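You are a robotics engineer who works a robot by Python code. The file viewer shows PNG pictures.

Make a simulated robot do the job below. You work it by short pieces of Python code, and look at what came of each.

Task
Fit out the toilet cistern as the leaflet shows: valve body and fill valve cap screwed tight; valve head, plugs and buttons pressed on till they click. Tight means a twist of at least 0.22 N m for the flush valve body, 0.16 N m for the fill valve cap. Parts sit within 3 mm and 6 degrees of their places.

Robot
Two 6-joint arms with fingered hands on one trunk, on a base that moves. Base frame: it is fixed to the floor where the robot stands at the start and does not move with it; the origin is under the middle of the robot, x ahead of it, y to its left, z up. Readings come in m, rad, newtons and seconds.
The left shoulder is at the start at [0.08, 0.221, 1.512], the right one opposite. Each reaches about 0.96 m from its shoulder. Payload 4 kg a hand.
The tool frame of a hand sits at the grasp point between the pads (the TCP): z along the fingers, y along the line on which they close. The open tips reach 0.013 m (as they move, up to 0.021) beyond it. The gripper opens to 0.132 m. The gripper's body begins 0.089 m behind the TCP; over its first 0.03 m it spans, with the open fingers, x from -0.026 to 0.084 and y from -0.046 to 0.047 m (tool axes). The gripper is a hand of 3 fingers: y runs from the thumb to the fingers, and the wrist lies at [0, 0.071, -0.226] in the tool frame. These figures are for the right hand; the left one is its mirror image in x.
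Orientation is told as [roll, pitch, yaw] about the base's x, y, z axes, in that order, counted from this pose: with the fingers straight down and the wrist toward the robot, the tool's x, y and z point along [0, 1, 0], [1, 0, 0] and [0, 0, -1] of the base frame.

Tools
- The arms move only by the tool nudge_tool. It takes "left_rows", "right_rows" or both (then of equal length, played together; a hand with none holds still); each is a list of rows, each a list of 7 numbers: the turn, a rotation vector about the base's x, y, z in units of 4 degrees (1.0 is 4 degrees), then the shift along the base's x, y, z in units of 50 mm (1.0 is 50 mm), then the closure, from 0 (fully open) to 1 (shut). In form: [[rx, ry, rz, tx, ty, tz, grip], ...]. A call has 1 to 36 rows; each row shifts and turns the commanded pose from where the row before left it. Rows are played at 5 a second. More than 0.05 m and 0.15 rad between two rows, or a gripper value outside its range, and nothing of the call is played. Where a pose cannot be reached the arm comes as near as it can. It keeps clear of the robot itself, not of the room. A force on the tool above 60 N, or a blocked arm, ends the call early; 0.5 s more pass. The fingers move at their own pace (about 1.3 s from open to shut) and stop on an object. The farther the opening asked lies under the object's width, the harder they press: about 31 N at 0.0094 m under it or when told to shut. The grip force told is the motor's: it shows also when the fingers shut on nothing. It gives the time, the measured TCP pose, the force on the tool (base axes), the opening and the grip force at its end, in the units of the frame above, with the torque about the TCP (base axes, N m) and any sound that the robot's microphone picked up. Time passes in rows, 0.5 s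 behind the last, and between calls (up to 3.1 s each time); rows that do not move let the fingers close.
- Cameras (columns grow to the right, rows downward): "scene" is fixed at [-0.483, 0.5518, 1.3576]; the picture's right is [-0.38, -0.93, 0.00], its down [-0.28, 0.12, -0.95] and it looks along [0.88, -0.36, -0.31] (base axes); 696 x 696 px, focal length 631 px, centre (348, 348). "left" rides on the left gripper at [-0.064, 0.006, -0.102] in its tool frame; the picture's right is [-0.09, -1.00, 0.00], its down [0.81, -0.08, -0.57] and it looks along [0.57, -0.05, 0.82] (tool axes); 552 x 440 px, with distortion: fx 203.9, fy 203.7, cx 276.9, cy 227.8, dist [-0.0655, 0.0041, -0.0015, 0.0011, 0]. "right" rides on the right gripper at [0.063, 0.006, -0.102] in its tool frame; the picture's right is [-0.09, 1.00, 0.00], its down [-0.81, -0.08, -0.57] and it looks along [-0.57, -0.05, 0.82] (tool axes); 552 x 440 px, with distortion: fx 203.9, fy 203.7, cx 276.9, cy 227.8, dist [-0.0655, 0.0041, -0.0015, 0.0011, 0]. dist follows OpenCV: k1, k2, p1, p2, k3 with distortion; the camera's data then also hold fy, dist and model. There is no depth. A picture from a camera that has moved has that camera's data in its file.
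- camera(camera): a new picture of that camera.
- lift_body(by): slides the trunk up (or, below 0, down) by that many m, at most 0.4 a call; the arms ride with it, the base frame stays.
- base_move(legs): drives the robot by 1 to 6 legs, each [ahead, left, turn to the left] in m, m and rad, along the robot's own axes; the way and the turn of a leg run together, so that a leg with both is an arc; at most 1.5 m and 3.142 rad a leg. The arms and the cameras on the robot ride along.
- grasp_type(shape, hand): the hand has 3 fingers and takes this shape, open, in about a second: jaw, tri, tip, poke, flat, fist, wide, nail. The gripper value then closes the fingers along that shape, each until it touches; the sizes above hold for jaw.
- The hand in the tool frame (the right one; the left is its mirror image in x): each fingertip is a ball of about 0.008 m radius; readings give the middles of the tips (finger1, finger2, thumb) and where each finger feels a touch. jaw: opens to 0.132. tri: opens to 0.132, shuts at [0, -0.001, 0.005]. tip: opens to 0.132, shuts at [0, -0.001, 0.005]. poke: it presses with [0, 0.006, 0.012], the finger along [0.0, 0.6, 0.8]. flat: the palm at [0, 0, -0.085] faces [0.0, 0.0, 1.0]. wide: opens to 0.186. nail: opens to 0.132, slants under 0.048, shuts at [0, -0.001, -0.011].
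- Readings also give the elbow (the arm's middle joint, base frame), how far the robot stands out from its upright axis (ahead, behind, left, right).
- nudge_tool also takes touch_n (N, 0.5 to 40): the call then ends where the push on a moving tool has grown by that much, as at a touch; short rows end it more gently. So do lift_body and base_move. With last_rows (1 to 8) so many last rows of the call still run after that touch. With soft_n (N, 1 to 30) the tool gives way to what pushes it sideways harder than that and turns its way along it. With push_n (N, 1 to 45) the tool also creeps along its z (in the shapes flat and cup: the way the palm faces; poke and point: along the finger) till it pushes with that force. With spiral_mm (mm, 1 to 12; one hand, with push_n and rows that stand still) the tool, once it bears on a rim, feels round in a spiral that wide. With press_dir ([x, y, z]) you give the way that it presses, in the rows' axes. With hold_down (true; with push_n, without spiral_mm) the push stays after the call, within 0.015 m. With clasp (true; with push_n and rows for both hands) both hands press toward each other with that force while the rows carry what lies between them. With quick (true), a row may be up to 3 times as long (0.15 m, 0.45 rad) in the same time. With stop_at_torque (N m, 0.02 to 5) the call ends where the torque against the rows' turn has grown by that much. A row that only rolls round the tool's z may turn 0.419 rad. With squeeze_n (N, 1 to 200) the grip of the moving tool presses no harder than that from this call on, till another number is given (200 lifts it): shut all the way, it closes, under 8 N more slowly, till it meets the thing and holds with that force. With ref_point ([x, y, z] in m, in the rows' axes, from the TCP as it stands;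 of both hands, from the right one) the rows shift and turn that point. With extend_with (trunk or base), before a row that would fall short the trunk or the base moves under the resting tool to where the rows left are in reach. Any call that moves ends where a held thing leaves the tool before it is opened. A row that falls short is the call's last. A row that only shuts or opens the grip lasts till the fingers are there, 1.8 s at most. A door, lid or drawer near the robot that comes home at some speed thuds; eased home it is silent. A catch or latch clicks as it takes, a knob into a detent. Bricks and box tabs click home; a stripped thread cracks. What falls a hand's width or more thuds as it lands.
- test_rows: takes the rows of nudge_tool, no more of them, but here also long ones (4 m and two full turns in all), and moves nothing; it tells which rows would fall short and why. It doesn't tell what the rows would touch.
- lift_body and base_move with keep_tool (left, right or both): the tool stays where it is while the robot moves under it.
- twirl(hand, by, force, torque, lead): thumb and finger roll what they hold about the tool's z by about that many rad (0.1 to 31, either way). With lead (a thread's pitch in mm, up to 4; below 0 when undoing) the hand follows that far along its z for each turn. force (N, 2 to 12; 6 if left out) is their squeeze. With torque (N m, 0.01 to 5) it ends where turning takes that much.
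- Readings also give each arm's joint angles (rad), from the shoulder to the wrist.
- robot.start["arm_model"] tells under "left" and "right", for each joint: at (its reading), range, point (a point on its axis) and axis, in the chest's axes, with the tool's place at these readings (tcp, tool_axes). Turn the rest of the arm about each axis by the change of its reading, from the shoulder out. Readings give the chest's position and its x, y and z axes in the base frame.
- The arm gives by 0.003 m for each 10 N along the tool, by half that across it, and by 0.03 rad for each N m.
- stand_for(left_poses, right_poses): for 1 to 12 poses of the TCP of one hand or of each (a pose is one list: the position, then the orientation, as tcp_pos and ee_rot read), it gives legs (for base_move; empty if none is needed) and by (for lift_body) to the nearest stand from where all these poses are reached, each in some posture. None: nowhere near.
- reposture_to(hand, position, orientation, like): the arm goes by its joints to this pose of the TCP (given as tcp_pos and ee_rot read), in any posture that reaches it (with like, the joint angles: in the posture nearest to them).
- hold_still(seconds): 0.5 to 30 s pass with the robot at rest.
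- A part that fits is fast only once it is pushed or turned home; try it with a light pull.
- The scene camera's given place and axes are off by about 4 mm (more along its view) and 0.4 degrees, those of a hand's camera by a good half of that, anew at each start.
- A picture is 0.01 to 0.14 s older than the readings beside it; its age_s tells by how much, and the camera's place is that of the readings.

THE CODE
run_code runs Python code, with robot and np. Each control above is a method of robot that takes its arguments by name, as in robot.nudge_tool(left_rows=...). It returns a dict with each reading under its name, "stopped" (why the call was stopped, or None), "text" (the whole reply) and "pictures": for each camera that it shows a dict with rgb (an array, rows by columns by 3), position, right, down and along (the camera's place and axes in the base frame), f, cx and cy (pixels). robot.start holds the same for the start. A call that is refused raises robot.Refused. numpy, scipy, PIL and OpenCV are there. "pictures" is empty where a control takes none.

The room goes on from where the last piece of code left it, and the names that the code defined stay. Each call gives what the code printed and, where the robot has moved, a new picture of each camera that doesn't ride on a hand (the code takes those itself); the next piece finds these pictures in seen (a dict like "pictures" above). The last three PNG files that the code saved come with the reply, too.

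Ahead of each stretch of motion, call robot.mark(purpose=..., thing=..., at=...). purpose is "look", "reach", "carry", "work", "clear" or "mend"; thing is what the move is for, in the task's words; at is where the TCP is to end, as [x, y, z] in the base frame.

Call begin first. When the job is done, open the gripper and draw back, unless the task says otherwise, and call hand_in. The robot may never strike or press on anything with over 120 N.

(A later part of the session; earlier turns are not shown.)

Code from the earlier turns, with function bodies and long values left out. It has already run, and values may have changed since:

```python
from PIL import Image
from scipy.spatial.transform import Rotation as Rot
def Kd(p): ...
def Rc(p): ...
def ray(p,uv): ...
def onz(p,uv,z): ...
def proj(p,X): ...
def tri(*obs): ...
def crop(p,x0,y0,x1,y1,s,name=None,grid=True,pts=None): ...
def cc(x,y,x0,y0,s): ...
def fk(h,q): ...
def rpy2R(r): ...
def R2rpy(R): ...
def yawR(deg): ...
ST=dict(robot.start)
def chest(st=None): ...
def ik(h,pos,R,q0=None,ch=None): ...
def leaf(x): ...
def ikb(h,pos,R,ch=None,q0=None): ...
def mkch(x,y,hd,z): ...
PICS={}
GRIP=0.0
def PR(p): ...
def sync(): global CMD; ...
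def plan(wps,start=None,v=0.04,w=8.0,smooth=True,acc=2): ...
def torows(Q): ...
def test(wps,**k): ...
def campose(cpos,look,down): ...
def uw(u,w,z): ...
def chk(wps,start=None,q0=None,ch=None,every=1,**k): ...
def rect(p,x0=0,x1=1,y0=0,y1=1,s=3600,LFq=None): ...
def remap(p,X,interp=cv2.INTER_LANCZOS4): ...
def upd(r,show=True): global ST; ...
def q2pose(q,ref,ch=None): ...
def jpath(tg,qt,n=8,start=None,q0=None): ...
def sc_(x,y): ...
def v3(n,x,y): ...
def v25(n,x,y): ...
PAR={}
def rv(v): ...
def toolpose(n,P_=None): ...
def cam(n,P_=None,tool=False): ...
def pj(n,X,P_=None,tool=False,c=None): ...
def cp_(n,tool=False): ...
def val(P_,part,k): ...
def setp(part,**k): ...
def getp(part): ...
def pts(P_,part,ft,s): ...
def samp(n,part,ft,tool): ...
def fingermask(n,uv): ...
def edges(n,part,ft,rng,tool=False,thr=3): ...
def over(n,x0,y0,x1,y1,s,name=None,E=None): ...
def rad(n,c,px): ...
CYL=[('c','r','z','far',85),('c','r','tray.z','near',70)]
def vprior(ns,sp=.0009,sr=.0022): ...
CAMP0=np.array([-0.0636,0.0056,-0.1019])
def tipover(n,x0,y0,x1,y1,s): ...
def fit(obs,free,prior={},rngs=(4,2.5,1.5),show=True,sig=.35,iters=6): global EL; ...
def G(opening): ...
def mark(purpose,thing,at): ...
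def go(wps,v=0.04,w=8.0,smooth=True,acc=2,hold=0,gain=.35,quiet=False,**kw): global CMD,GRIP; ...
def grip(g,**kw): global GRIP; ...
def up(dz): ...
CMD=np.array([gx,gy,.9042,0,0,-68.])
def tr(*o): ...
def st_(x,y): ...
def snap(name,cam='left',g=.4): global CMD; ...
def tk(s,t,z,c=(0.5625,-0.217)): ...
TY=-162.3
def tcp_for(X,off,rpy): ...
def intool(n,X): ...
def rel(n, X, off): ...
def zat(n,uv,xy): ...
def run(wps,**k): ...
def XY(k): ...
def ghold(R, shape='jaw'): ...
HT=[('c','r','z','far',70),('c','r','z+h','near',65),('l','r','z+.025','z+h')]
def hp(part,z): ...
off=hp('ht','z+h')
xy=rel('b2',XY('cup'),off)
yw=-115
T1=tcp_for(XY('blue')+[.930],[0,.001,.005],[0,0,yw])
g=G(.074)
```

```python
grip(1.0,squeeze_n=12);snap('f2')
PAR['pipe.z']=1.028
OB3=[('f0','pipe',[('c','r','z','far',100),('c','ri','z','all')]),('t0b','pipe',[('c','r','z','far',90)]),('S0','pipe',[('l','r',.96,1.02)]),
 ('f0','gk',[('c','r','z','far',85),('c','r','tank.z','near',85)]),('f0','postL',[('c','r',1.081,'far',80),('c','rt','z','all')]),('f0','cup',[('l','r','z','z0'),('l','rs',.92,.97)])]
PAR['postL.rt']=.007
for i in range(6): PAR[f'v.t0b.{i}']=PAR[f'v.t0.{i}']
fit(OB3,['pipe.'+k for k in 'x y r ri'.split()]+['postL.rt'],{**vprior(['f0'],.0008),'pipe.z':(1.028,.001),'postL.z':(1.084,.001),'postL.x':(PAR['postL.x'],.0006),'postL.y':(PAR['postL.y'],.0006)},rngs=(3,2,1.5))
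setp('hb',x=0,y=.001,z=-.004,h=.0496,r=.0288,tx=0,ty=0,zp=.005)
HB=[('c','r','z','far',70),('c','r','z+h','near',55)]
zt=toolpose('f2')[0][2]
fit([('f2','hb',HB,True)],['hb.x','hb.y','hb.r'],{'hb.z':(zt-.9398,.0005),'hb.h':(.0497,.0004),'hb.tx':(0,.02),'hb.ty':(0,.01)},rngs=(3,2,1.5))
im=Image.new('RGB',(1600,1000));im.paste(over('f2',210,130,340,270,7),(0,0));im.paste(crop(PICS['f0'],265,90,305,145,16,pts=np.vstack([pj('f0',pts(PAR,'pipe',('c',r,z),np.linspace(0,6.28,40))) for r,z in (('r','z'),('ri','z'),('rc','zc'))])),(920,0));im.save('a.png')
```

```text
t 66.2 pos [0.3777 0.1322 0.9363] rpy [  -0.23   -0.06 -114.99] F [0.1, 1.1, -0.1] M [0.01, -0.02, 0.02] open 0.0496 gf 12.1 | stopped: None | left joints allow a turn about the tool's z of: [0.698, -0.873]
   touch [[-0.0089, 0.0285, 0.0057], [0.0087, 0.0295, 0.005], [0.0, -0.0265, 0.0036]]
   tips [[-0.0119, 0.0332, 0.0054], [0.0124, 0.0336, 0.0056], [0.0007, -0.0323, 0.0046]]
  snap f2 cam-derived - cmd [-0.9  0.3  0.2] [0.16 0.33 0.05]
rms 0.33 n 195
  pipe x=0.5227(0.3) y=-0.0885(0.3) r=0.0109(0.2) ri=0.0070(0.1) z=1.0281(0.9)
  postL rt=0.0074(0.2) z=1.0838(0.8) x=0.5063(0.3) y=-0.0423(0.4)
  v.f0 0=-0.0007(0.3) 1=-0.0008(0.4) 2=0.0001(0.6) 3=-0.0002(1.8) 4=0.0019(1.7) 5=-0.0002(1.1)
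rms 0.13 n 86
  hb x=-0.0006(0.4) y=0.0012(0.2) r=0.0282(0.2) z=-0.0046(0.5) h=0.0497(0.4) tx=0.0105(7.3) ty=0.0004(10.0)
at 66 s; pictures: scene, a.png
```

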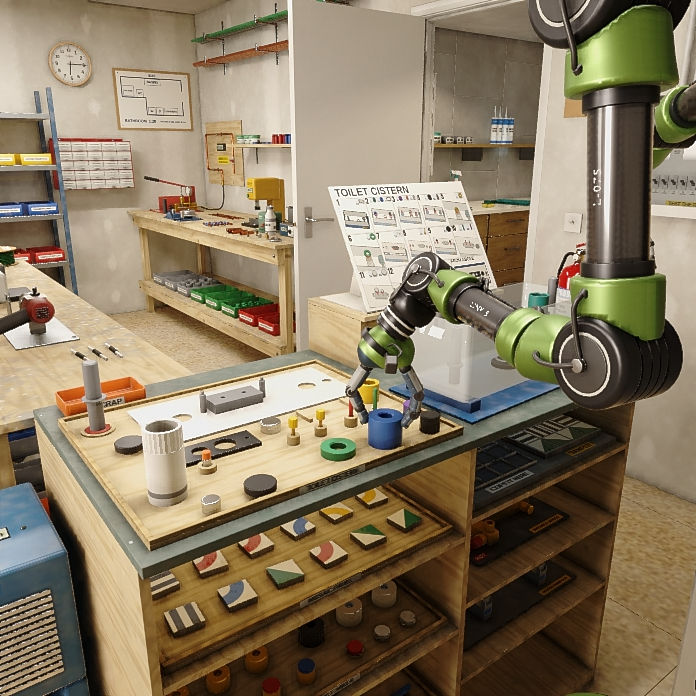

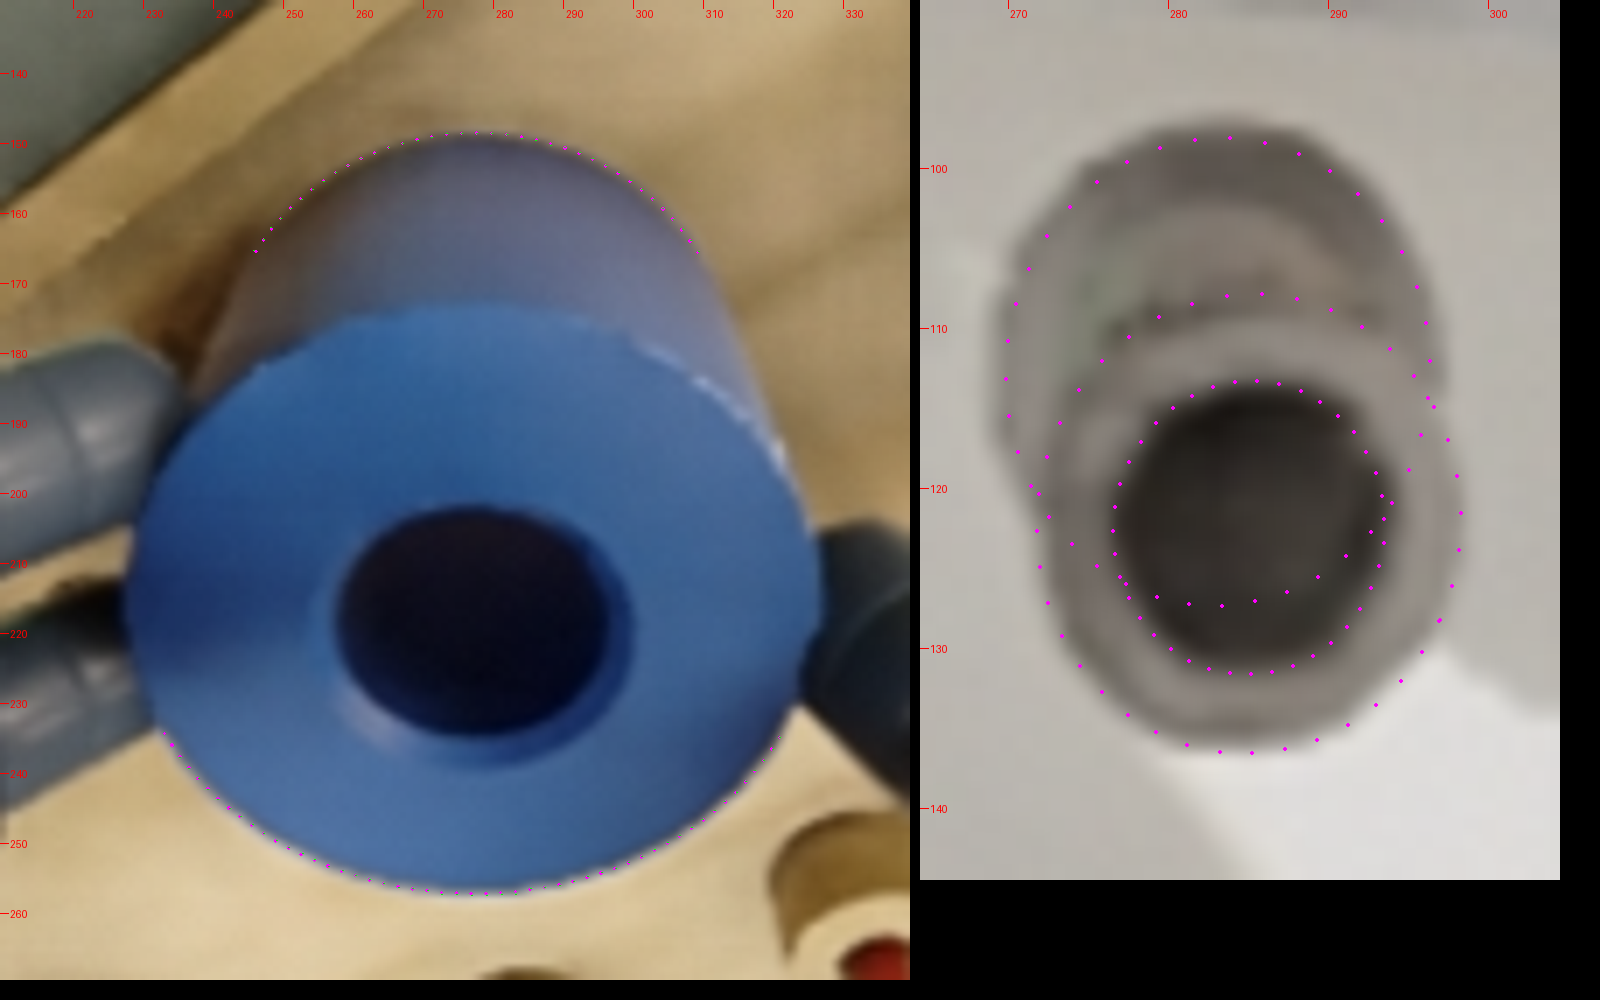

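```python
setp('pipe',x=.5228,y=-.0890)
offb=np.array([-.0003,.0008,.0452]);yw=-142
T1=tcp_for(XY('pipe')+[1.040],offb,[0,0,yw]);mark('carry','blue float',T1[:2]+[.998])
run([up(.06),[.40,.08,1.10,0,0,-135],[.46,-.02,1.15,0,0,-146],T1[:2]+[1.14,0,0,yw],T1]);snap('f3')
def circ(n,L): return np.vstack([pj(n,pts(PAR,p,('c',r,z),np.linspace(0,6.28,50))) for p,r,z in L])
crop(PICS['f3'],150,20,410,330,4,'a.png',pts=circ('f3',[('pipe','r','z'),('pipe','rc','zc'),('postL','rt','z'),('gk','r','z'),('cup','r','z')]))
```

```text
t 69.6 pos [ 0.5264 -0.0908  1.0884] rpy [  -0.17   -0.11 -141.98] F [1.9, -4.7, 3.0] M [0.14, 0.02, -0.05] open 0.0488 gf 12.3 | stopped: None | left joints allow a turn about the tool's z of: [0.698, -0.524]
   touch [[-0.0101, 0.0275, 0.0065], [0.0118, 0.0278, 0.0048], [-0.0003, -0.0275, 0.0042]]
   err mm [ 2.8 -2.1  3.2] deg [0.06 0.2  0.02] q [-0.677, 0.244, 0.0, 1.911, -0.611, -1.74, -2.3] chest z 1.5131
  snap f3 cam-derived - cmd [ 2.6 -3.3  1. ] [ 0.05  0.06 -0.11]
at 70 s; pictures: scene, a.png
```

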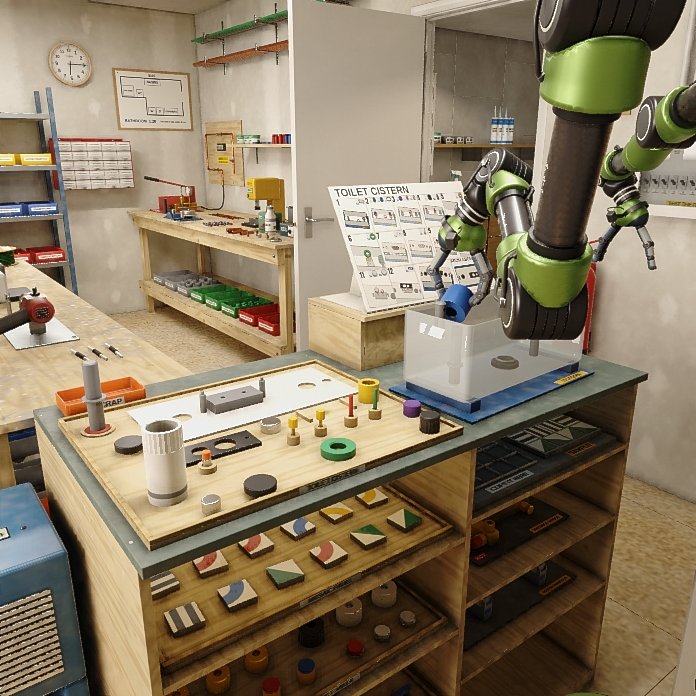

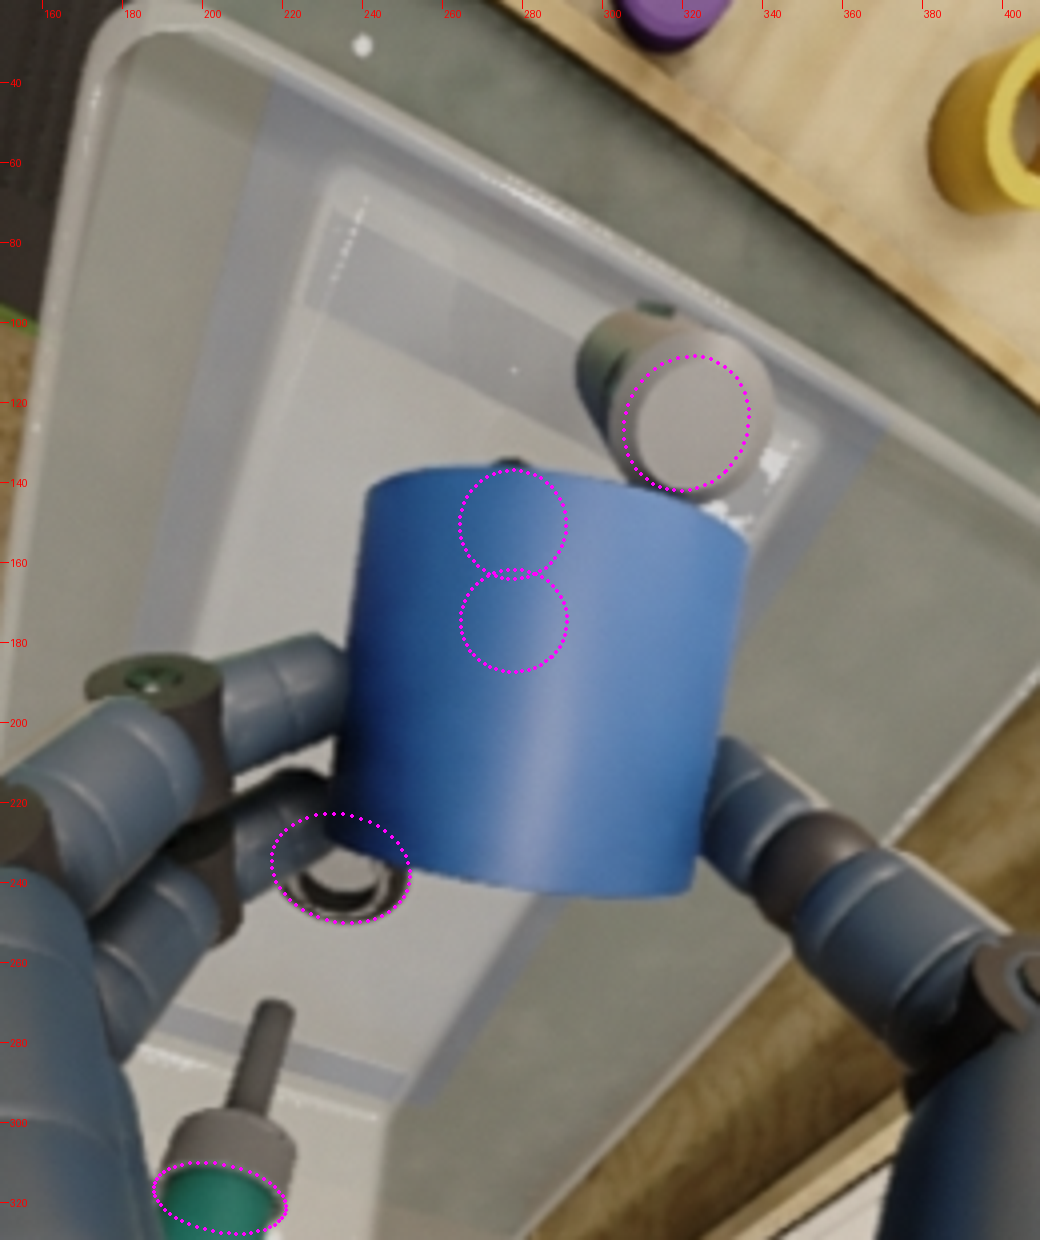

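```python
setp('hb',x=0,y=0,z=-.005,tx=0.05,ty=-.85,zp=.005,r=.0288)
best=None
for ty in (-.7,-.8,-.9,-1.0):
    setp('hb',x=0,y=0,z=-.005,tx=0.03,ty=ty)
    # silhouette features defined in the tilted frame
    o,_=cam('f3',None,True)
    E,res=fit([('f3','hb',[('c','r','z','near',65),('c','r','z+h','near',50),('l','r','z+.022','z+h')],True)],['hb.x','hb.y','hb.tx','hb.ty'],{'hb.z':(-.005,.002)},rngs=(8,5,3,2),show=False)
    print(getp('hb'),np.sqrt(np.mean(np.minimum(np.concatenate(res)**2,1))))
over('f3',210,100,360,260,7,'a.png')
print(pj('f3',[PAR['postL.x'],PAR['postL.y'],1.084]))
```

```text
{'x': -0.0007, 'y': -0.0002, 'z': -0.0057, 'h': 0.0497, 'r': 0.0288, 'tx': -0.012, 'ty': -0.5647, 'zp': 0.005} 0.5650852435754489
{'x': 0.004, 'y': -0.0017, 'z': -0.0034, 'h': 0.0497, 'r': 0.0288, 'tx': 0.0543, 'ty': -1.1067, 'zp': 0.005} 0.5806039082781185
{'x': 0.0044, 'y': -0.0017, 'z': -0.0034, 'h': 0.0497, 'r': 0.0288, 'tx': -0.0395, 'ty': -0.9897, 'zp': 0.005} 0.6230582333244509
{'x': 0.004, 'y': -0.0018, 'z': -0.0032, 'h': 0.0497, 'r': 0.0288, 'tx': 0.0493, 'ty': -1.1149, 'zp': 0.005} 0.5809739828170514
[321.1742 126.061 ]
at 70 s; pictures: a.png
```

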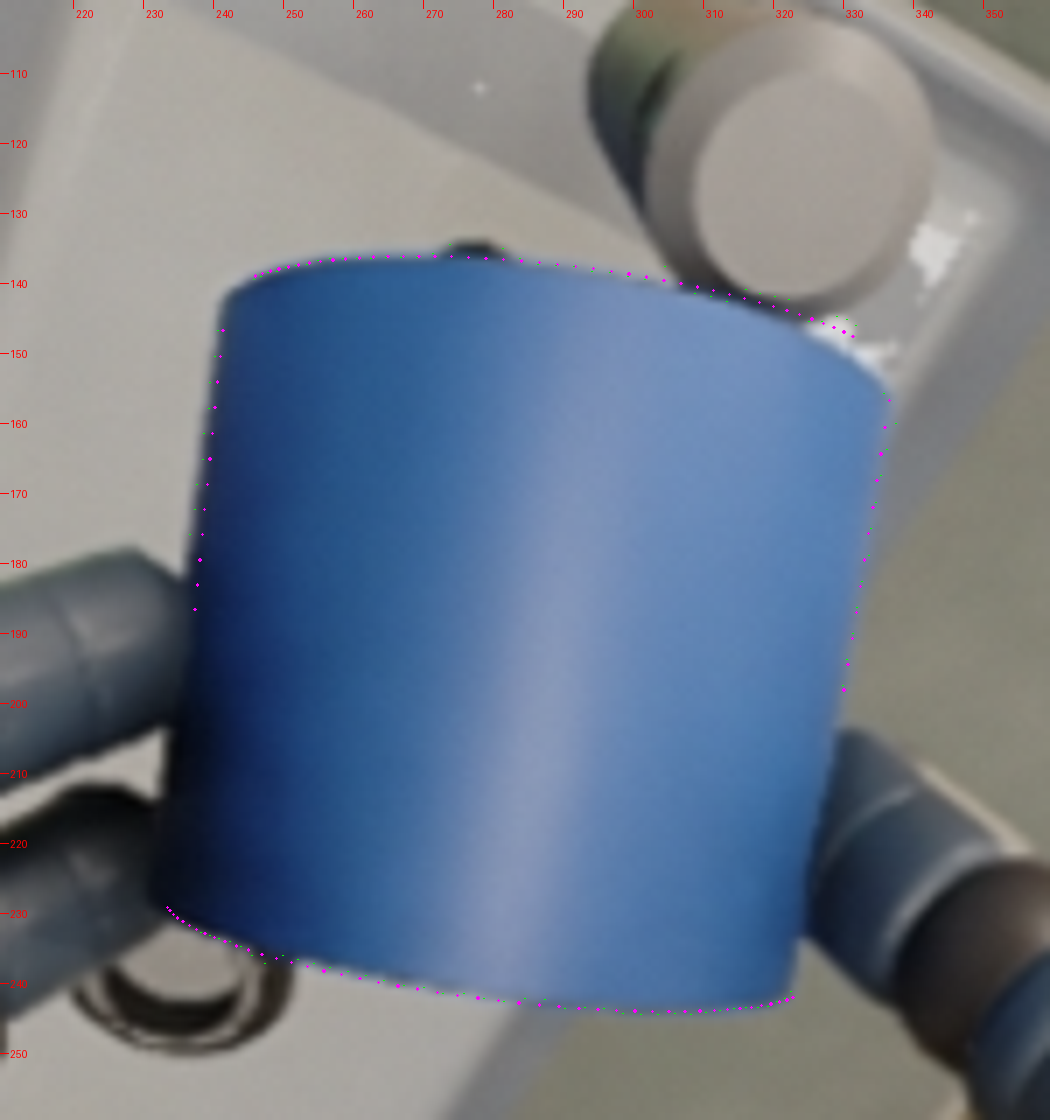

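```python
for xy in ([.38,.135],[.40,.14],[.385,.36]):
    for yw in (-60,-75,-90,-105,-120,-135,-150):
        p=np.array(xy+[.94,52,0,yw]);q,e=ikb('left',p[:3],PR(p),q0=[0,0,0,2,-.5,-1.4,-2]);cp,cR=chest()
        print(xy,yw,q.round(2),round(e,3),'elbow',(cp+cR@fk('left',q)[2]).round(2),'cam',(p[:3]+PR(p)@CAMP0).round(3))
```

```text
[0.38, 0.135] -60 [-0.54 -0.47  0.    1.91 -1.08 -1.55 -0.33] 0.0 elbow [-0.06  0.08  1.16] cam [0.279 0.07  0.953]
[0.38, 0.135] -75 [-0.38 -0.58  0.    1.96 -1.11 -1.15 -0.48] 0.0 elbow [-0.1   0.06  1.18] cam [0.266 0.099 0.953]
[0.38, 0.135] -90 [-0.07 -0.64  0.    1.99 -1.03 -0.64 -0.78] 0.0 elbow [-0.12  0.    1.19] cam [0.261 0.129 0.953]
[0.38, 0.135] -105 [ 0.29 -0.62  0.    1.98  0.01 -0.28 -2.04] 0.0 elbow [-0.09 -0.06  1.19] cam [0.263 0.161 0.953]
[0.38, 0.135] -120 [ 0.5  -0.54  0.    1.96  0.81 -0.56 -3.  ] 0.006 elbow [-0.04 -0.07  1.17] cam [0.274 0.19  0.953]
[0.38, 0.135] -135 [ 0.65 -0.42  0.    1.87  1.04 -0.91  2.93] 0.0 elbow [-0.   -0.05  1.16] cam [0.292 0.216 0.953]
[0.38, 0.135] -150 [ 0.67 -0.29  0.    1.78  1.07 -1.18  2.8 ] 0.0 elbow [ 0.03 -0.02  1.14] cam [0.315 0.236 0.953]
[0.4, 0.14] -60 [-0.49 -0.42  0.    1.88 -1.08 -1.51 -0.36] 0.0 elbow [-0.05  0.07  1.16] cam [0.299 0.075 0.953]
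[0.4, 0.14] -75 [-0.34 -0.53  0.    1.94 -1.1  -1.13 -0.52] 0.0 elbow [-0.08  0.05  1.17] cam [0.286 0.104 0.953]
[0.4, 0.14] -90 [-0.06 -0.58  0.    1.97 -0.99 -0.65 -0.83] 0.0 elbow [-0.1   0.    1.18] cam [0.281 0.134 0.953]
[0.4, 0.14] -105 [ 0.25 -0.57  0.    1.96 -0.1  -0.31 -1.92] 0.0 elbow [-0.08 -0.05  1.18] cam [0.283 0.166 0.953]
[0.4, 0.14] -120 [ 0.48 -0.49  0.    1.92  0.82 -0.55 -3.  ] 0.0 elbow [-0.03 -0.06  1.16] cam [0.294 0.195 0.953]
[0.4, 0.14] -135 [ 0.59 -0.38  0.    1.84  1.01 -0.87  2.98] 0.0 elbow [ 0.   -0.04  1.15] cam [0.312 0.221 0.953]
[0.4, 0.14] -150 [ 0.63 -0.25  0.    1.74  1.06 -1.14  2.83] 0.0 elbow [ 0.04 -0.    1.14] cam [0.335 0.241 0.953]
[0.385, 0.36] -60 [ 0.46 -0.31  0.    1.8  -0.89 -0.72 -0.96] 0.0 elbow [ 0.01 -0.01  1.15] cam [0.284 0.295 0.953]
[0.385, 0.36] -75 [ 0.65 -0.3   0.    1.79 -0.35 -0.44 -1.64] 0.0 elbow [ 0.02 -0.02  1.14] cam [0.271 0.324 0.953]
[0.385, 0.36] -90 [ 0.81 -0.24  0.    1.74  0.5  -0.49 -2.61] 0.0 elbow [ 0.05 -0.01  1.14] cam [0.266 0.354 0.953]
[0.385, 0.36] -105 [ 0.9  -0.15  0.    1.67  0.8  -0.73 -3.  ] 0.008 elbow [0.06 0.02 1.14] cam [0.268 0.386 0.953]
[0.385, 0.36] -120 [ 0.97 -0.02  0.    1.52  1.02 -0.99  2.95] 0.0 elbow [0.08 0.07 1.14] cam [0.279 0.415 0.953]
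[0.385, 0.36] -135 [ 0.97  0.12  0.    1.36  1.08 -1.21  2.77] 0.0 elbow [0.1  0.12 1.15] cam [0.297 0.441 0.953]
[0.385, 0.36] -150 [ 0.95  0.27  0.    1.16  1.09 -1.4   2.61] 0.0 elbow [0.12 0.17 1.16] cam [0.32  0.461 0.953]
at 70 s; pictures: none, as the robot has not moved
```

```python
mark('mend','blue float',[.382,.135,.937])
go([[CMD[0]+.005,CMD[1]-.012,CMD[2]+.004],[CMD[0]+.006,CMD[1]-.014,1.16,0,0,-150]],v=.02)
run([[.47,.0,1.165,0,0,-152],[.43,.10,1.13,0,0,-135]]);snap('f4');snap('sf4','scene')
im=Image.new('RGB',(1600,1000));im.paste(crop(PICS['f4'],210,110,350,260,6),(0,0));u,v=pj('sf4',CMD[:3]).astype(int);im.paste(crop(PICS['sf4'],u-40,v-50,u+40,v+55,9),(860,0));im.save('a.png')
```

```text
t 71.4 pos [ 0.5311 -0.1025  1.1619] rpy [  -0.4    -0.06 -149.83] F [0.3, 0.2, -0.4] M [0.0, -0.02, 0.04] open 0.0483 gf 11.7 | stopped: None | left joints allow a turn about the tool's z of: [0.524, -0.349]
   touch [[-0.0099, 0.0256, 0.0071], [0.0113, 0.0267, 0.0049], [-0.0001, -0.0292, 0.0038]]
   err mm [1.5 0.2 1.9] deg [0.32 0.25 0.17] q [-0.688, 0.353, 0.0, 2.0, -0.579, -1.85, -2.501] chest z 1.5133
t 73.8 pos [0.4301 0.0993 1.1306] rpy [  -0.17   -0.29 -134.82] F [-0.1, 0.3, 0.1] M [0.02, 0.03, -0.02] open 0.0483 gf 12.0 | stopped: None | left joints allow a turn about the tool's z of: [0.349, -0.349]
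   touch [[-0.0102, 0.0261, 0.007], [0.0105, 0.0275, 0.0056], [0.0006, -0.0284, 0.0037]]
   err mm [ 0.1 -0.7  0.6] deg [-0.08  0.32  0.18] q [-0.234, 0.012, 0.0, 2.36, -0.471, -1.801, -2.627] chest z 1.5143
  snap f4 cam-derived - cmd [-0.1 -0.5  1.4] [-0.03  0.27  0.19]
at 74 s; pictures: scene, a.png
```

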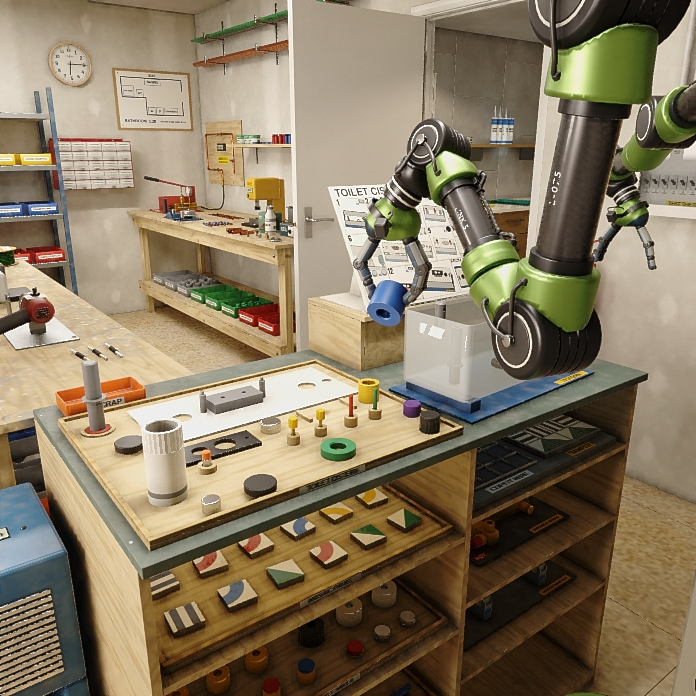

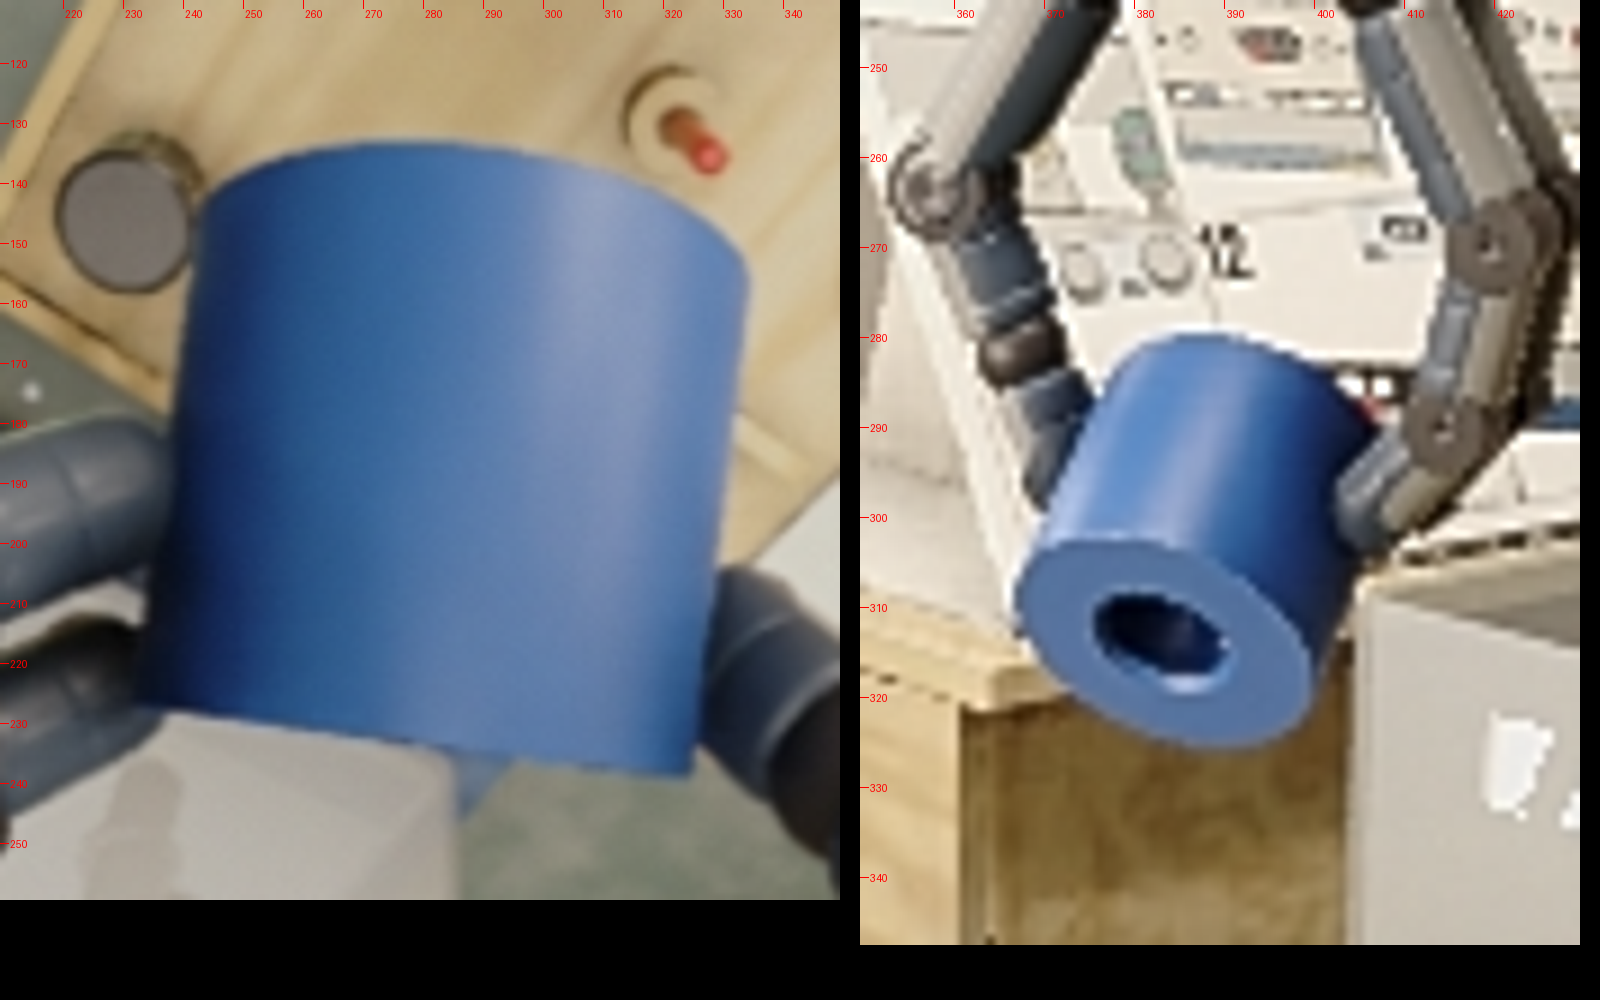

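```python
setp('hb',x=0.003,y=-.002,z=-.003,tx=0.03,ty=-.98)
fit([('f4','hb',[('c','r','z','near',70),('c','r','z+h','near',60),('l','r','z+.022','z+h')],True)],['hb.x','hb.y','hb.tx','hb.ty'],{'hb.z':(-.004,.002)},rngs=(8,5,3,2,1.5))
over('f4',210,110,350,260,6,'a.png')
bot=hp('hb','z+h');ax=bot-hp('hb','z');ax/=np.linalg.norm(ax);print(bot,ax)
rpy=[54,0,-65];print('float axis in base',rpy2R(np.radians(rpy))@ax)
T1=tcp_for([.385,.137,.925],bot,rpy);print(T1)
wp=jpath(np.array(T1)+[0,0,.06,0,0,0],[-.5,-.47,0,1.95,-1.08,-1.45,-.4],n=8)+[T1];print(np.array(wp).round(3))
print([ (np.array(p[:3])+PR(p)@bot).round(3) for p in wp])
print(robot.test_rows(left_rows=torows(plan(wp,v=.03,w=7)))['text'])
```

```text
rms 0.28 n 92
  hb x=0.0036(0.8) y=-0.0011(0.1) tx=0.0631(5.2) ty=-0.9346(10.8) z=-0.0044(0.9)
[-0.0288 -0.0033  0.0289] [-0.8038 -0.0543  0.5924]
float axis in base [-0.0168  0.0521 -0.9985]
[np.float64(0.3805647068962947), np.float64(0.13132509674576687), np.float64(0.965272045861659), 54, 0, -65]
[[   0.426    0.088    1.104    4.374    0.175 -123.189]
 [   0.422    0.082    1.08     8.955    0.925 -111.942]
 [   0.419    0.082    1.059   14.202    2.033 -101.399]
 [   0.414    0.087    1.042   20.407    3.128  -91.689]
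 [   0.408    0.096    1.03    27.657    3.785  -82.962]
 [   0.401    0.107    1.023   35.847    3.623  -75.424]
 [   0.392    0.12     1.022   44.729    2.389  -69.342]
 [   0.381    0.131    1.025   54.       0.     -65.   ]
 [   0.381    0.131    0.965   54.       0.     -65.   ]]
[array([0.406, 0.106, 1.073]), array([0.402, 0.095, 1.047]), array([0.399, 0.091, 1.025]), array([0.397, 0.093, 1.006]), array([0.395, 0.1  , 0.991]), array([0.393, 0.111, 0.983]), array([0.39 , 0.124, 0.981]), array([0.385, 0.137, 0.985]), array([0.385, 0.137, 0.925])]
every row is in reach
left fingertips at the last pose, as now bent (base frame): [[0.392, 0.102, 0.953], [0.405, 0.106, 0.972], [0.371, 0.161, 0.963]]
at 74 s; pictures: scene, a.png
```

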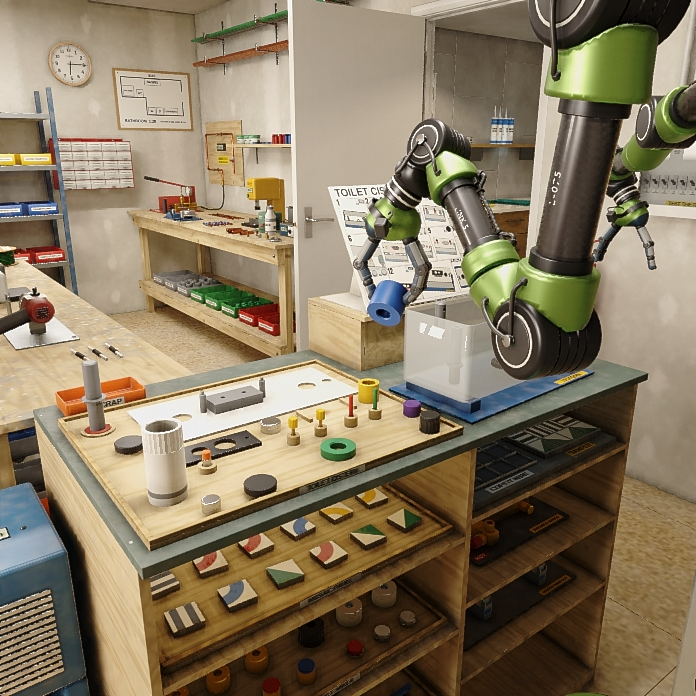

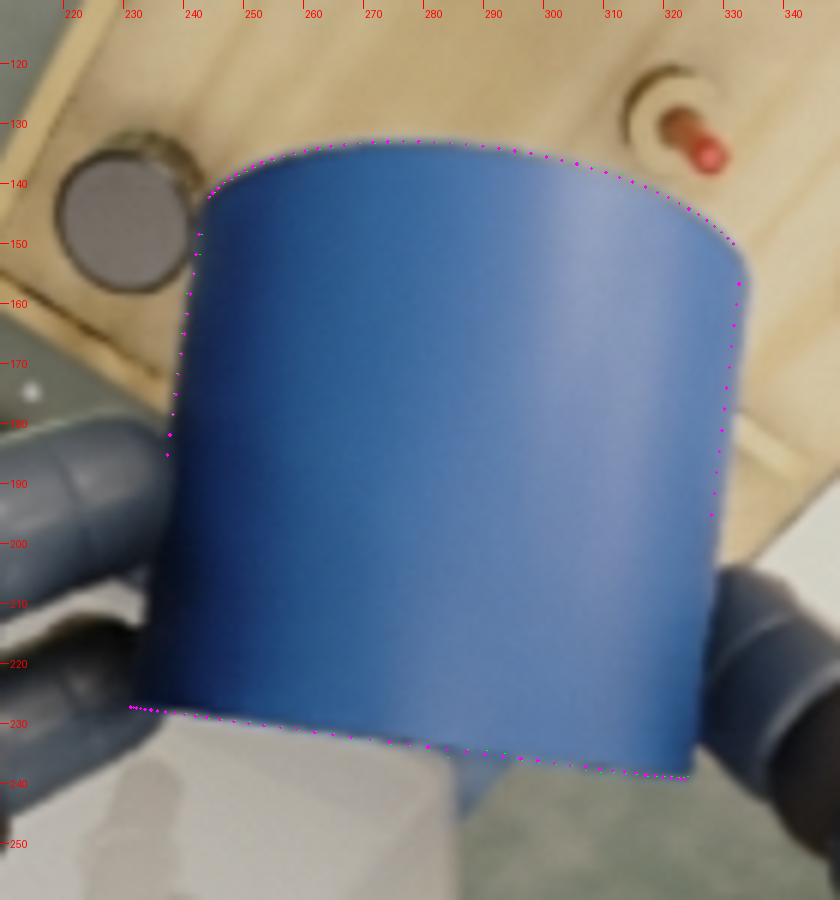

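```python
rpy=[54,-3,-65];T1=tcp_for([.385,.137,.915],bot,rpy)
wp=jpath(np.array(T1)+[0,0,.07,0,0,0],[-.5,-.47,0,1.95,-1.08,-1.45,-.4],n=8)+[T1]
run(wp,v=.03,w=7)
go([up(-.032)],v=.005,acc=0,touch_n=3);snap('f5')
crop(PICS['f5'],160,90,400,290,5,'a.png')
```

```text
t 78.0 pos [0.3802 0.1338 0.9562] rpy [ 53.74  -2.86 -65.09] F [0.1, -0.3, -0.7] M [-0.01, 0.0, 0.0] open 0.0483 gf 11.9 | stopped: None | left joints allow a turn about the tool's z of: [1.745, -2.094]
   touch [[-0.0099, 0.0261, 0.008], [0.0104, 0.0273, 0.005], [0.0008, -0.0286, 0.0042]]
   err mm [0.5 0.6 0.8] deg [ 0.01  0.29 -0.1 ] q [-0.504, -0.536, 0.0, 1.99, -1.075, -1.421, -0.346] chest z 1.5132
t 80.1 pos [0.3802 0.1338 0.9297] rpy [ 53.74  -2.86 -65.09] F [-1.4, 0.3, 3.8] M [0.01, -0.01, -0.02] open 0.0482 gf 12.3 | stopped: stopped in row 7 (left hand): the force on the tool changed by as much as was asked; the commanded pose now lies on the row's line, as far along as the tool got | left joints allow a turn about the tool's z of: [1.745, -2.094] stopped in row 7 (left hand): the force on the tool changed by as much as was asked; the commanded pose now lies on the row's line, as far along as the tool got
   touch [[-0.0101, 0.026, 0.0061], [0.0108, 0.0269, 0.0049], [-0.0005, -0.0288, 0.0034]]
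  snap f5 cam-derived - cmd [ 1.7  0.2 -0.6] [-0.06  0.4  -0.  ]
at 80 s; pictures: scene, a.png
```

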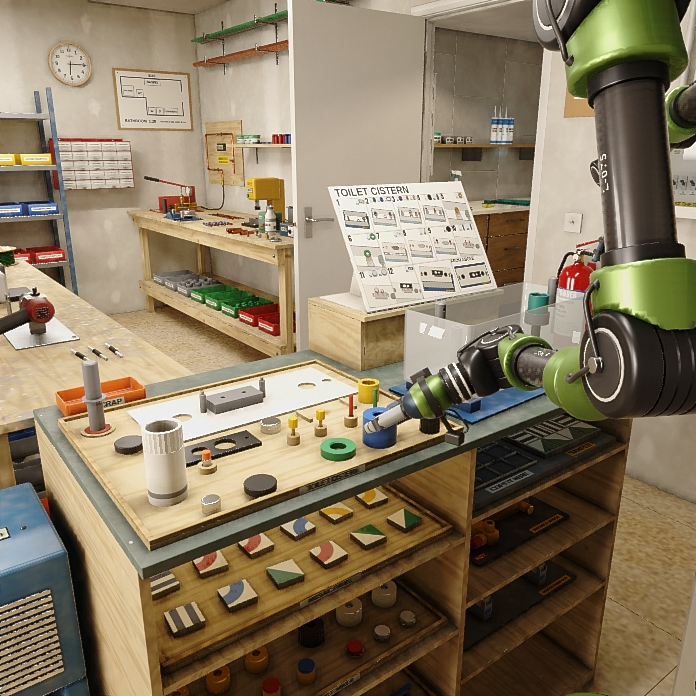

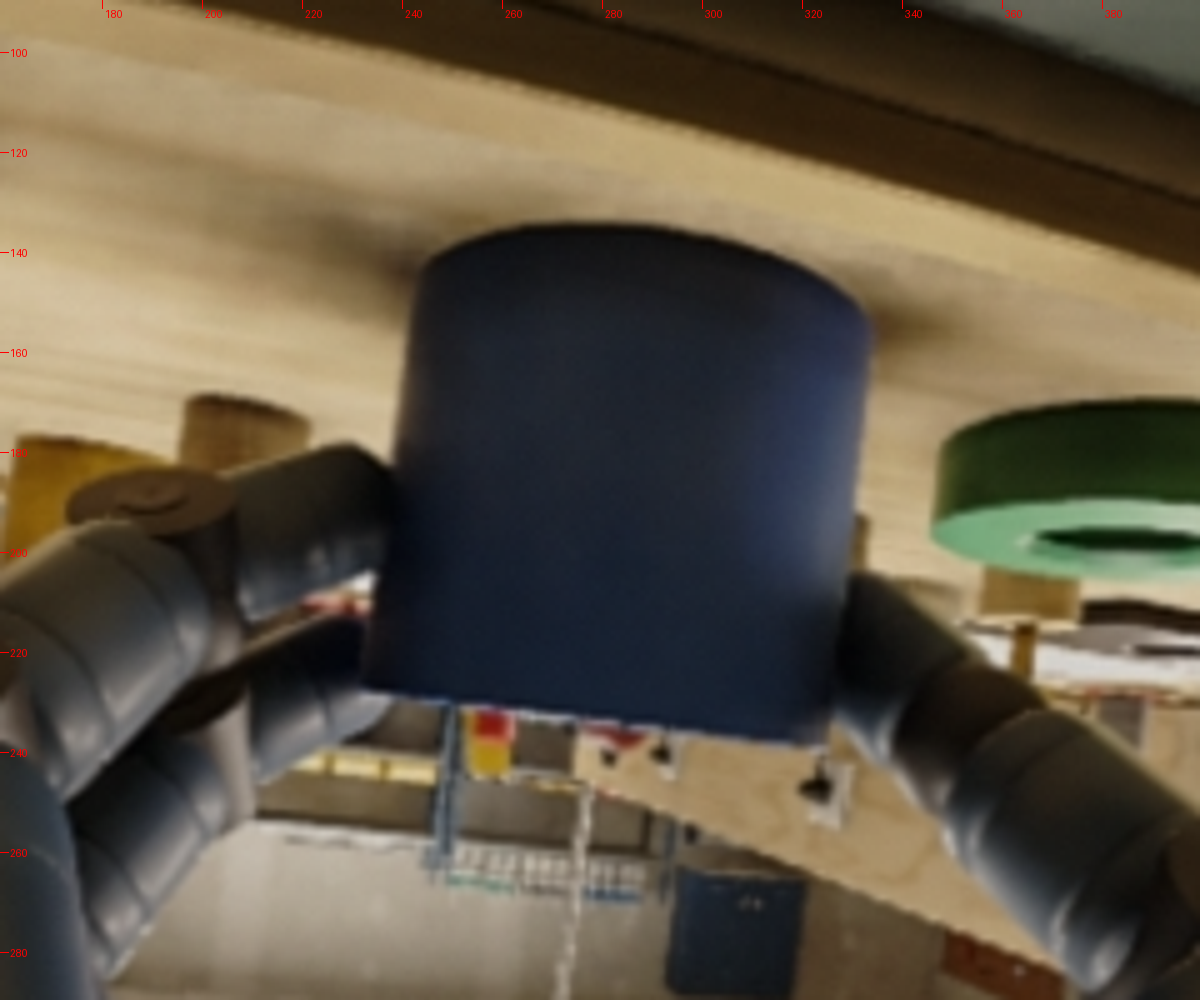

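```python
X=np.array(ST['left_tcp_pos'])+rpy2R(ST['left_ee_rot'])@bot;print(X)
g=G(.076)
go([up(.0005)+list(CMD[3:])+[g]],hold=2)
T1=tcp_for([X[0],X[1],.929],[-.0003,.001,.005],[0,0,-112])
run([T1+[g]],w=7);snap('f6')
setp('blue',x=X[0],y=X[1])
fit([('f6','blue',CYL)],['blue.x','blue.y'],{},rngs=(4,2,1.5));print(intool('f6',XY('blue')+[.94]))
over('f6',180,120,380,280,6,'a.png')
```

```text
[0.3853 0.1376 0.8893]
t 81.8 pos [0.38   0.1331 0.9302] rpy [ 53.74  -2.86 -65.09] F [0.0, -0.4, -0.1] M [0.02, 0.04, -0.01] open 0.0756 gf 0.0 | stopped: None | left joints allow a turn about the tool's z of: [1.745, -2.094]
   err mm [ 0.3 -0.1  0. ] deg [ 0.01  0.29 -0.1 ] q [-0.508, -0.518, 0.0, 1.902, -1.084, -1.391, -0.284] chest z 1.5132
t 84.9 pos [0.3878 0.1393 0.9333] rpy [  -0.17   -0.11 -111.84] F [1.0, 0.3, -0.6] M [0.0, -0.02, 0.04] open 0.0756 gf 0.0 | stopped: None | left joints allow a turn about the tool's z of: [0.698, -0.873]
   err mm [ 1.8  0.9 -0.7] deg [-0.04  0.2   0.16] q [-0.152, -0.243, 0.0, 1.981, -0.613, -1.398, -2.059] chest z 1.5133
  snap f6 cam-derived - cmd [ 1.4  0.9 -0.4] [-0.04 -0.04  0.19]
rms 0.42 n 109
  blue x=0.3861(0.1) y=0.1377(0.1)
[-0.0002  0.0014 -0.0063]
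at 85 s; pictures: scene, a.png
```

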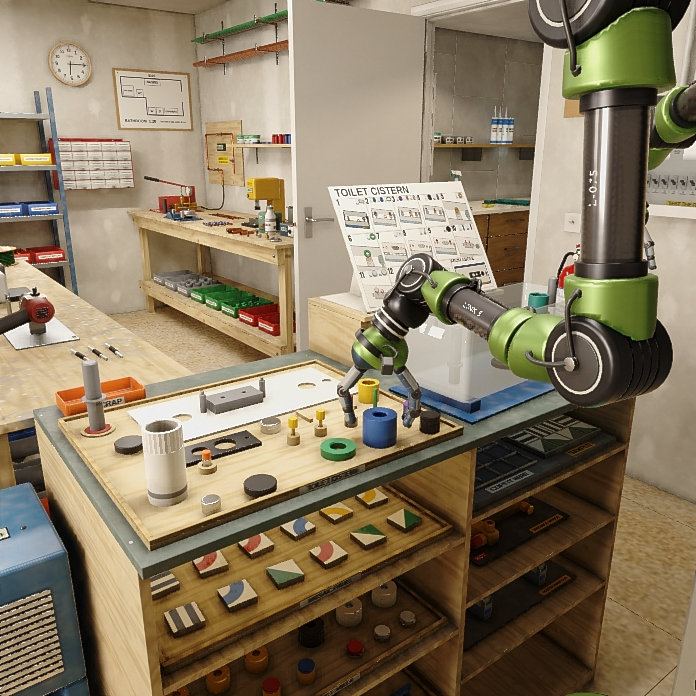

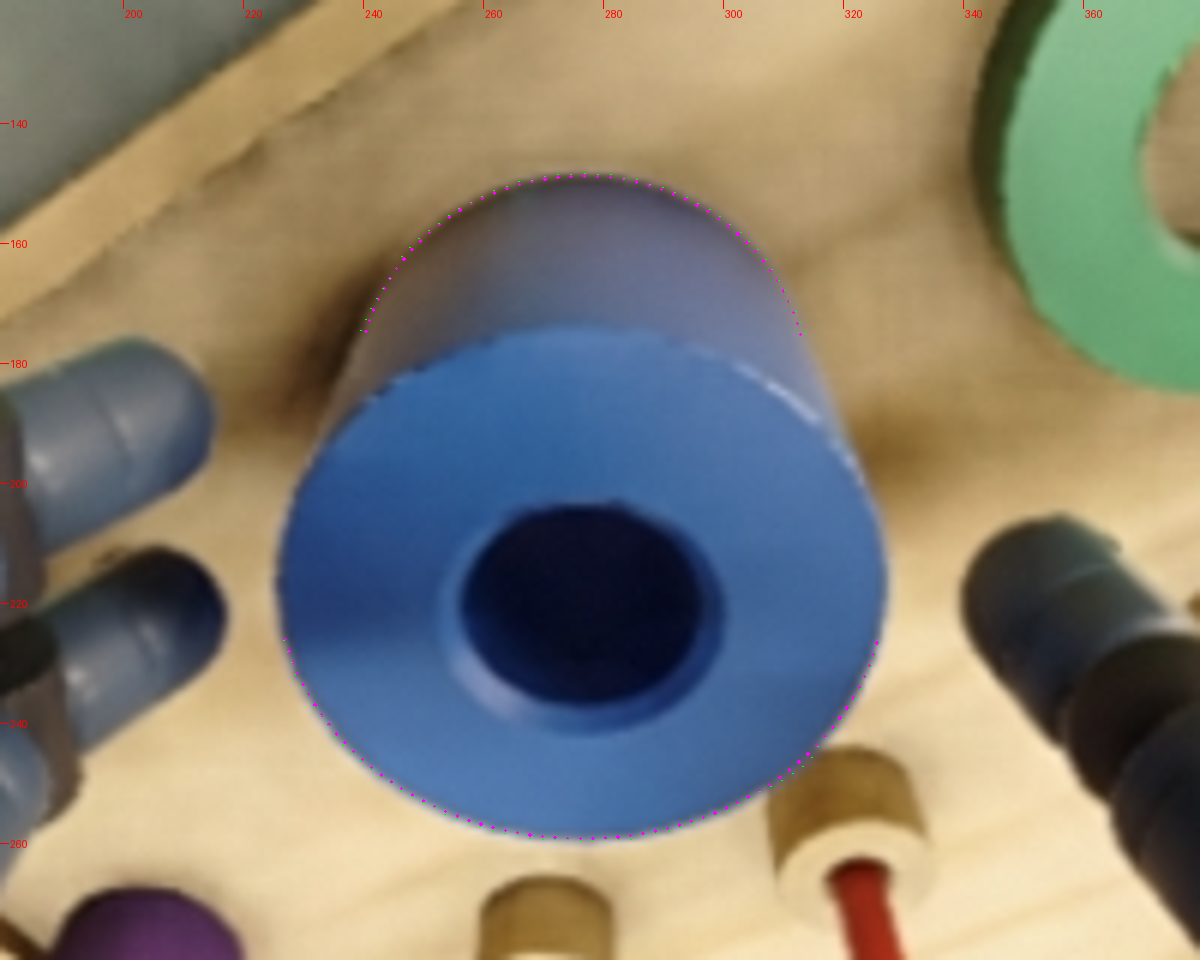

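```python
def plan(wps,start=None,v=0.04,w=8.0,smooth=True,acc=2):
    start=CMD if start is None else start
    W=[np.r_[start[:6],GRIP]]
    for p in wps:
        p=list(p)
        if len(p)==3: p=p+list(W[-1][3:6])
        if len(p)==4: p=p[:3]+[0,0,p[3]]
        if len(p)==6: p=p+[W[-1][6]]
        W.append(np.array(p,float))
    W=np.array(W);N=40
    def dist(a,b): return max(np.linalg.norm(a[:3]-b[:3])/v,np.degrees(Rot.from_matrix(PR(a)@PR(b).T).magnitude())/w,1e-6)
    D=[W[0]]
    for a,b in zip(W[:-1],W[1:]):
        for t in np.linspace(0,1,N+1)[1:]: D.append(a+(b-a)*t)
    D=np.array(D);ds=np.array([dist(a,b) for a,b in zip(D[:-1],D[1:])]);s=np.r_[0,np.cumsum(ds)]
    sp=np.ones(len(D))
    if acc:
        sp[0]=sp[-1]=.15
        for i in range(1,len(W)-1):
            a=W[i,:3]-W[i-1,:3];b=W[i+1,:3]-W[i,:3]
            if min(np.linalg.norm(a),np.linalg.norm(b))>1e-4:
                c=a@b/np.linalg.norm(a)/np.linalg.norm(b);sp[i*N]=np.clip(.3/max(1e-3,np.sqrt(2-2*min(c,1))),.2,1)
        A=.7/acc
        for i in range(1,len(D)): sp[i]=min(sp[i],np.sqrt(sp[i-1]**2+2*A*ds[i-1]))
        for i in range(len(D)-2,-1,-1): sp[i]=min(sp[i],np.sqrt(sp[i+1]**2+2*A*ds[i]))
    t=np.r_[0,np.cumsum(ds/(.5*(sp[1:]+sp[:-1])))];n=max(1,int(np.ceil(t[-1]-1e-6)))
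    return np.array([np.interp(np.linspace(0,t[-1],n+1),t,D[:,k]) for k in range(7)]).T
def run(wps,**k):
    rows=torows(plan(wps,**{a:k[a] for a in ('v','w') if a in k}))
    if len(rows)>36: rows=torows(plan(wps,v=.06,w=12,acc=0))
    t=robot.test_rows(left_rows=rows)['text']
    if not t.startswith('every'): print(t);raise RuntimeError('not in reach')
    return go(wps,**k)
grip(1.0,squeeze_n=15);snap('f7')
setp('hb',x=0,y=.001,z=-.006,tx=0,ty=0);zt=toolpose('f7')[0][2]
fit([('f7','hb',HB,True)],['hb.x','hb.y','hb.r'],{'hb.z':(zt-.9398,.0005),'hb.h':(.0497,.0004),'hb.tx':(0,.02),'hb.ty':(0,.01)},rngs=(3,2,1.5))
offb=hp('hb','z+h');print(offb);yw=-144
T1=tcp_for(XY('pipe')+[1.042],offb,[0,0,yw]);mark('carry','blue float',T1[:2]+[.997])
run([up(.07),[.41,.09,1.12,0,0,-135],[.46,.01,1.165,0,0,-152],T1[:2]+[1.16,0,0,-150],T1]);snap('f8')
crop(PICS['f8'],150,20,410,330,4,'a.png',pts=circ('f8',[('pipe','r','z'),('pipe','rc','zc'),('postL','rt','z'),('gk','r','z'),('cup','r','z')]))
```

```text
t 86.5 pos [0.3878 0.1394 0.9332] rpy [  -0.17   -0.11 -111.84] F [-1.3, -0.9, -0.3] M [0.0, -0.02, 0.01] open 0.05 gf 15.2 | stopped: None | left joints allow a turn about the tool's z of: [0.698, -0.873]
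   touch [[-0.0116, 0.0289, 0.0053], [0.0089, 0.028, 0.0055], [-0.0011, -0.0277, 0.0024]]
   tips [[-0.0119, 0.034, 0.0049], [0.012, 0.0331, 0.0063], [-0.0001, -0.0324, 0.0037]]
  snap f7 cam-derived - cmd [ 0.8  0.7 -0.4] [-0.04 -0.02  0.19]
rms 0.14 n 87
  hb x=-0.0002(0.4) y=0.0017(0.2) r=0.0291(0.2) z=-0.0062(0.5) h=0.0497(0.4) tx=0.0151(7.7) ty=-0.0001(10.0)
[-0.0002  0.0011  0.0435]
t 90.7 pos [ 0.5246 -0.0893  1.0845] rpy [  -0.46   -0.06 -143.81] F [0.9, 1.0, 0.0] M [0.0, -0.03, 0.01] open 0.0499 gf 14.6 | stopped: None | left joints allow a turn about the tool's z of: [0.698, -0.524]
   touch [[-0.0107, 0.0275, 0.0057], [0.0088, 0.0279, 0.0047], [-0.001, -0.0267, 0.0047]]
   err mm [ 0.8 -0.8 -1. ] deg [0.34 0.32 0.19] q [-0.674, 0.23, 0.0, 1.916, -0.597, -1.717, -2.323] chest z 1.513
  snap f8 cam-derived - cmd [-0.2 -1.6 -1.5] [0.15 0.12 0.04]
at 91 s; pictures: scene, a.png
```

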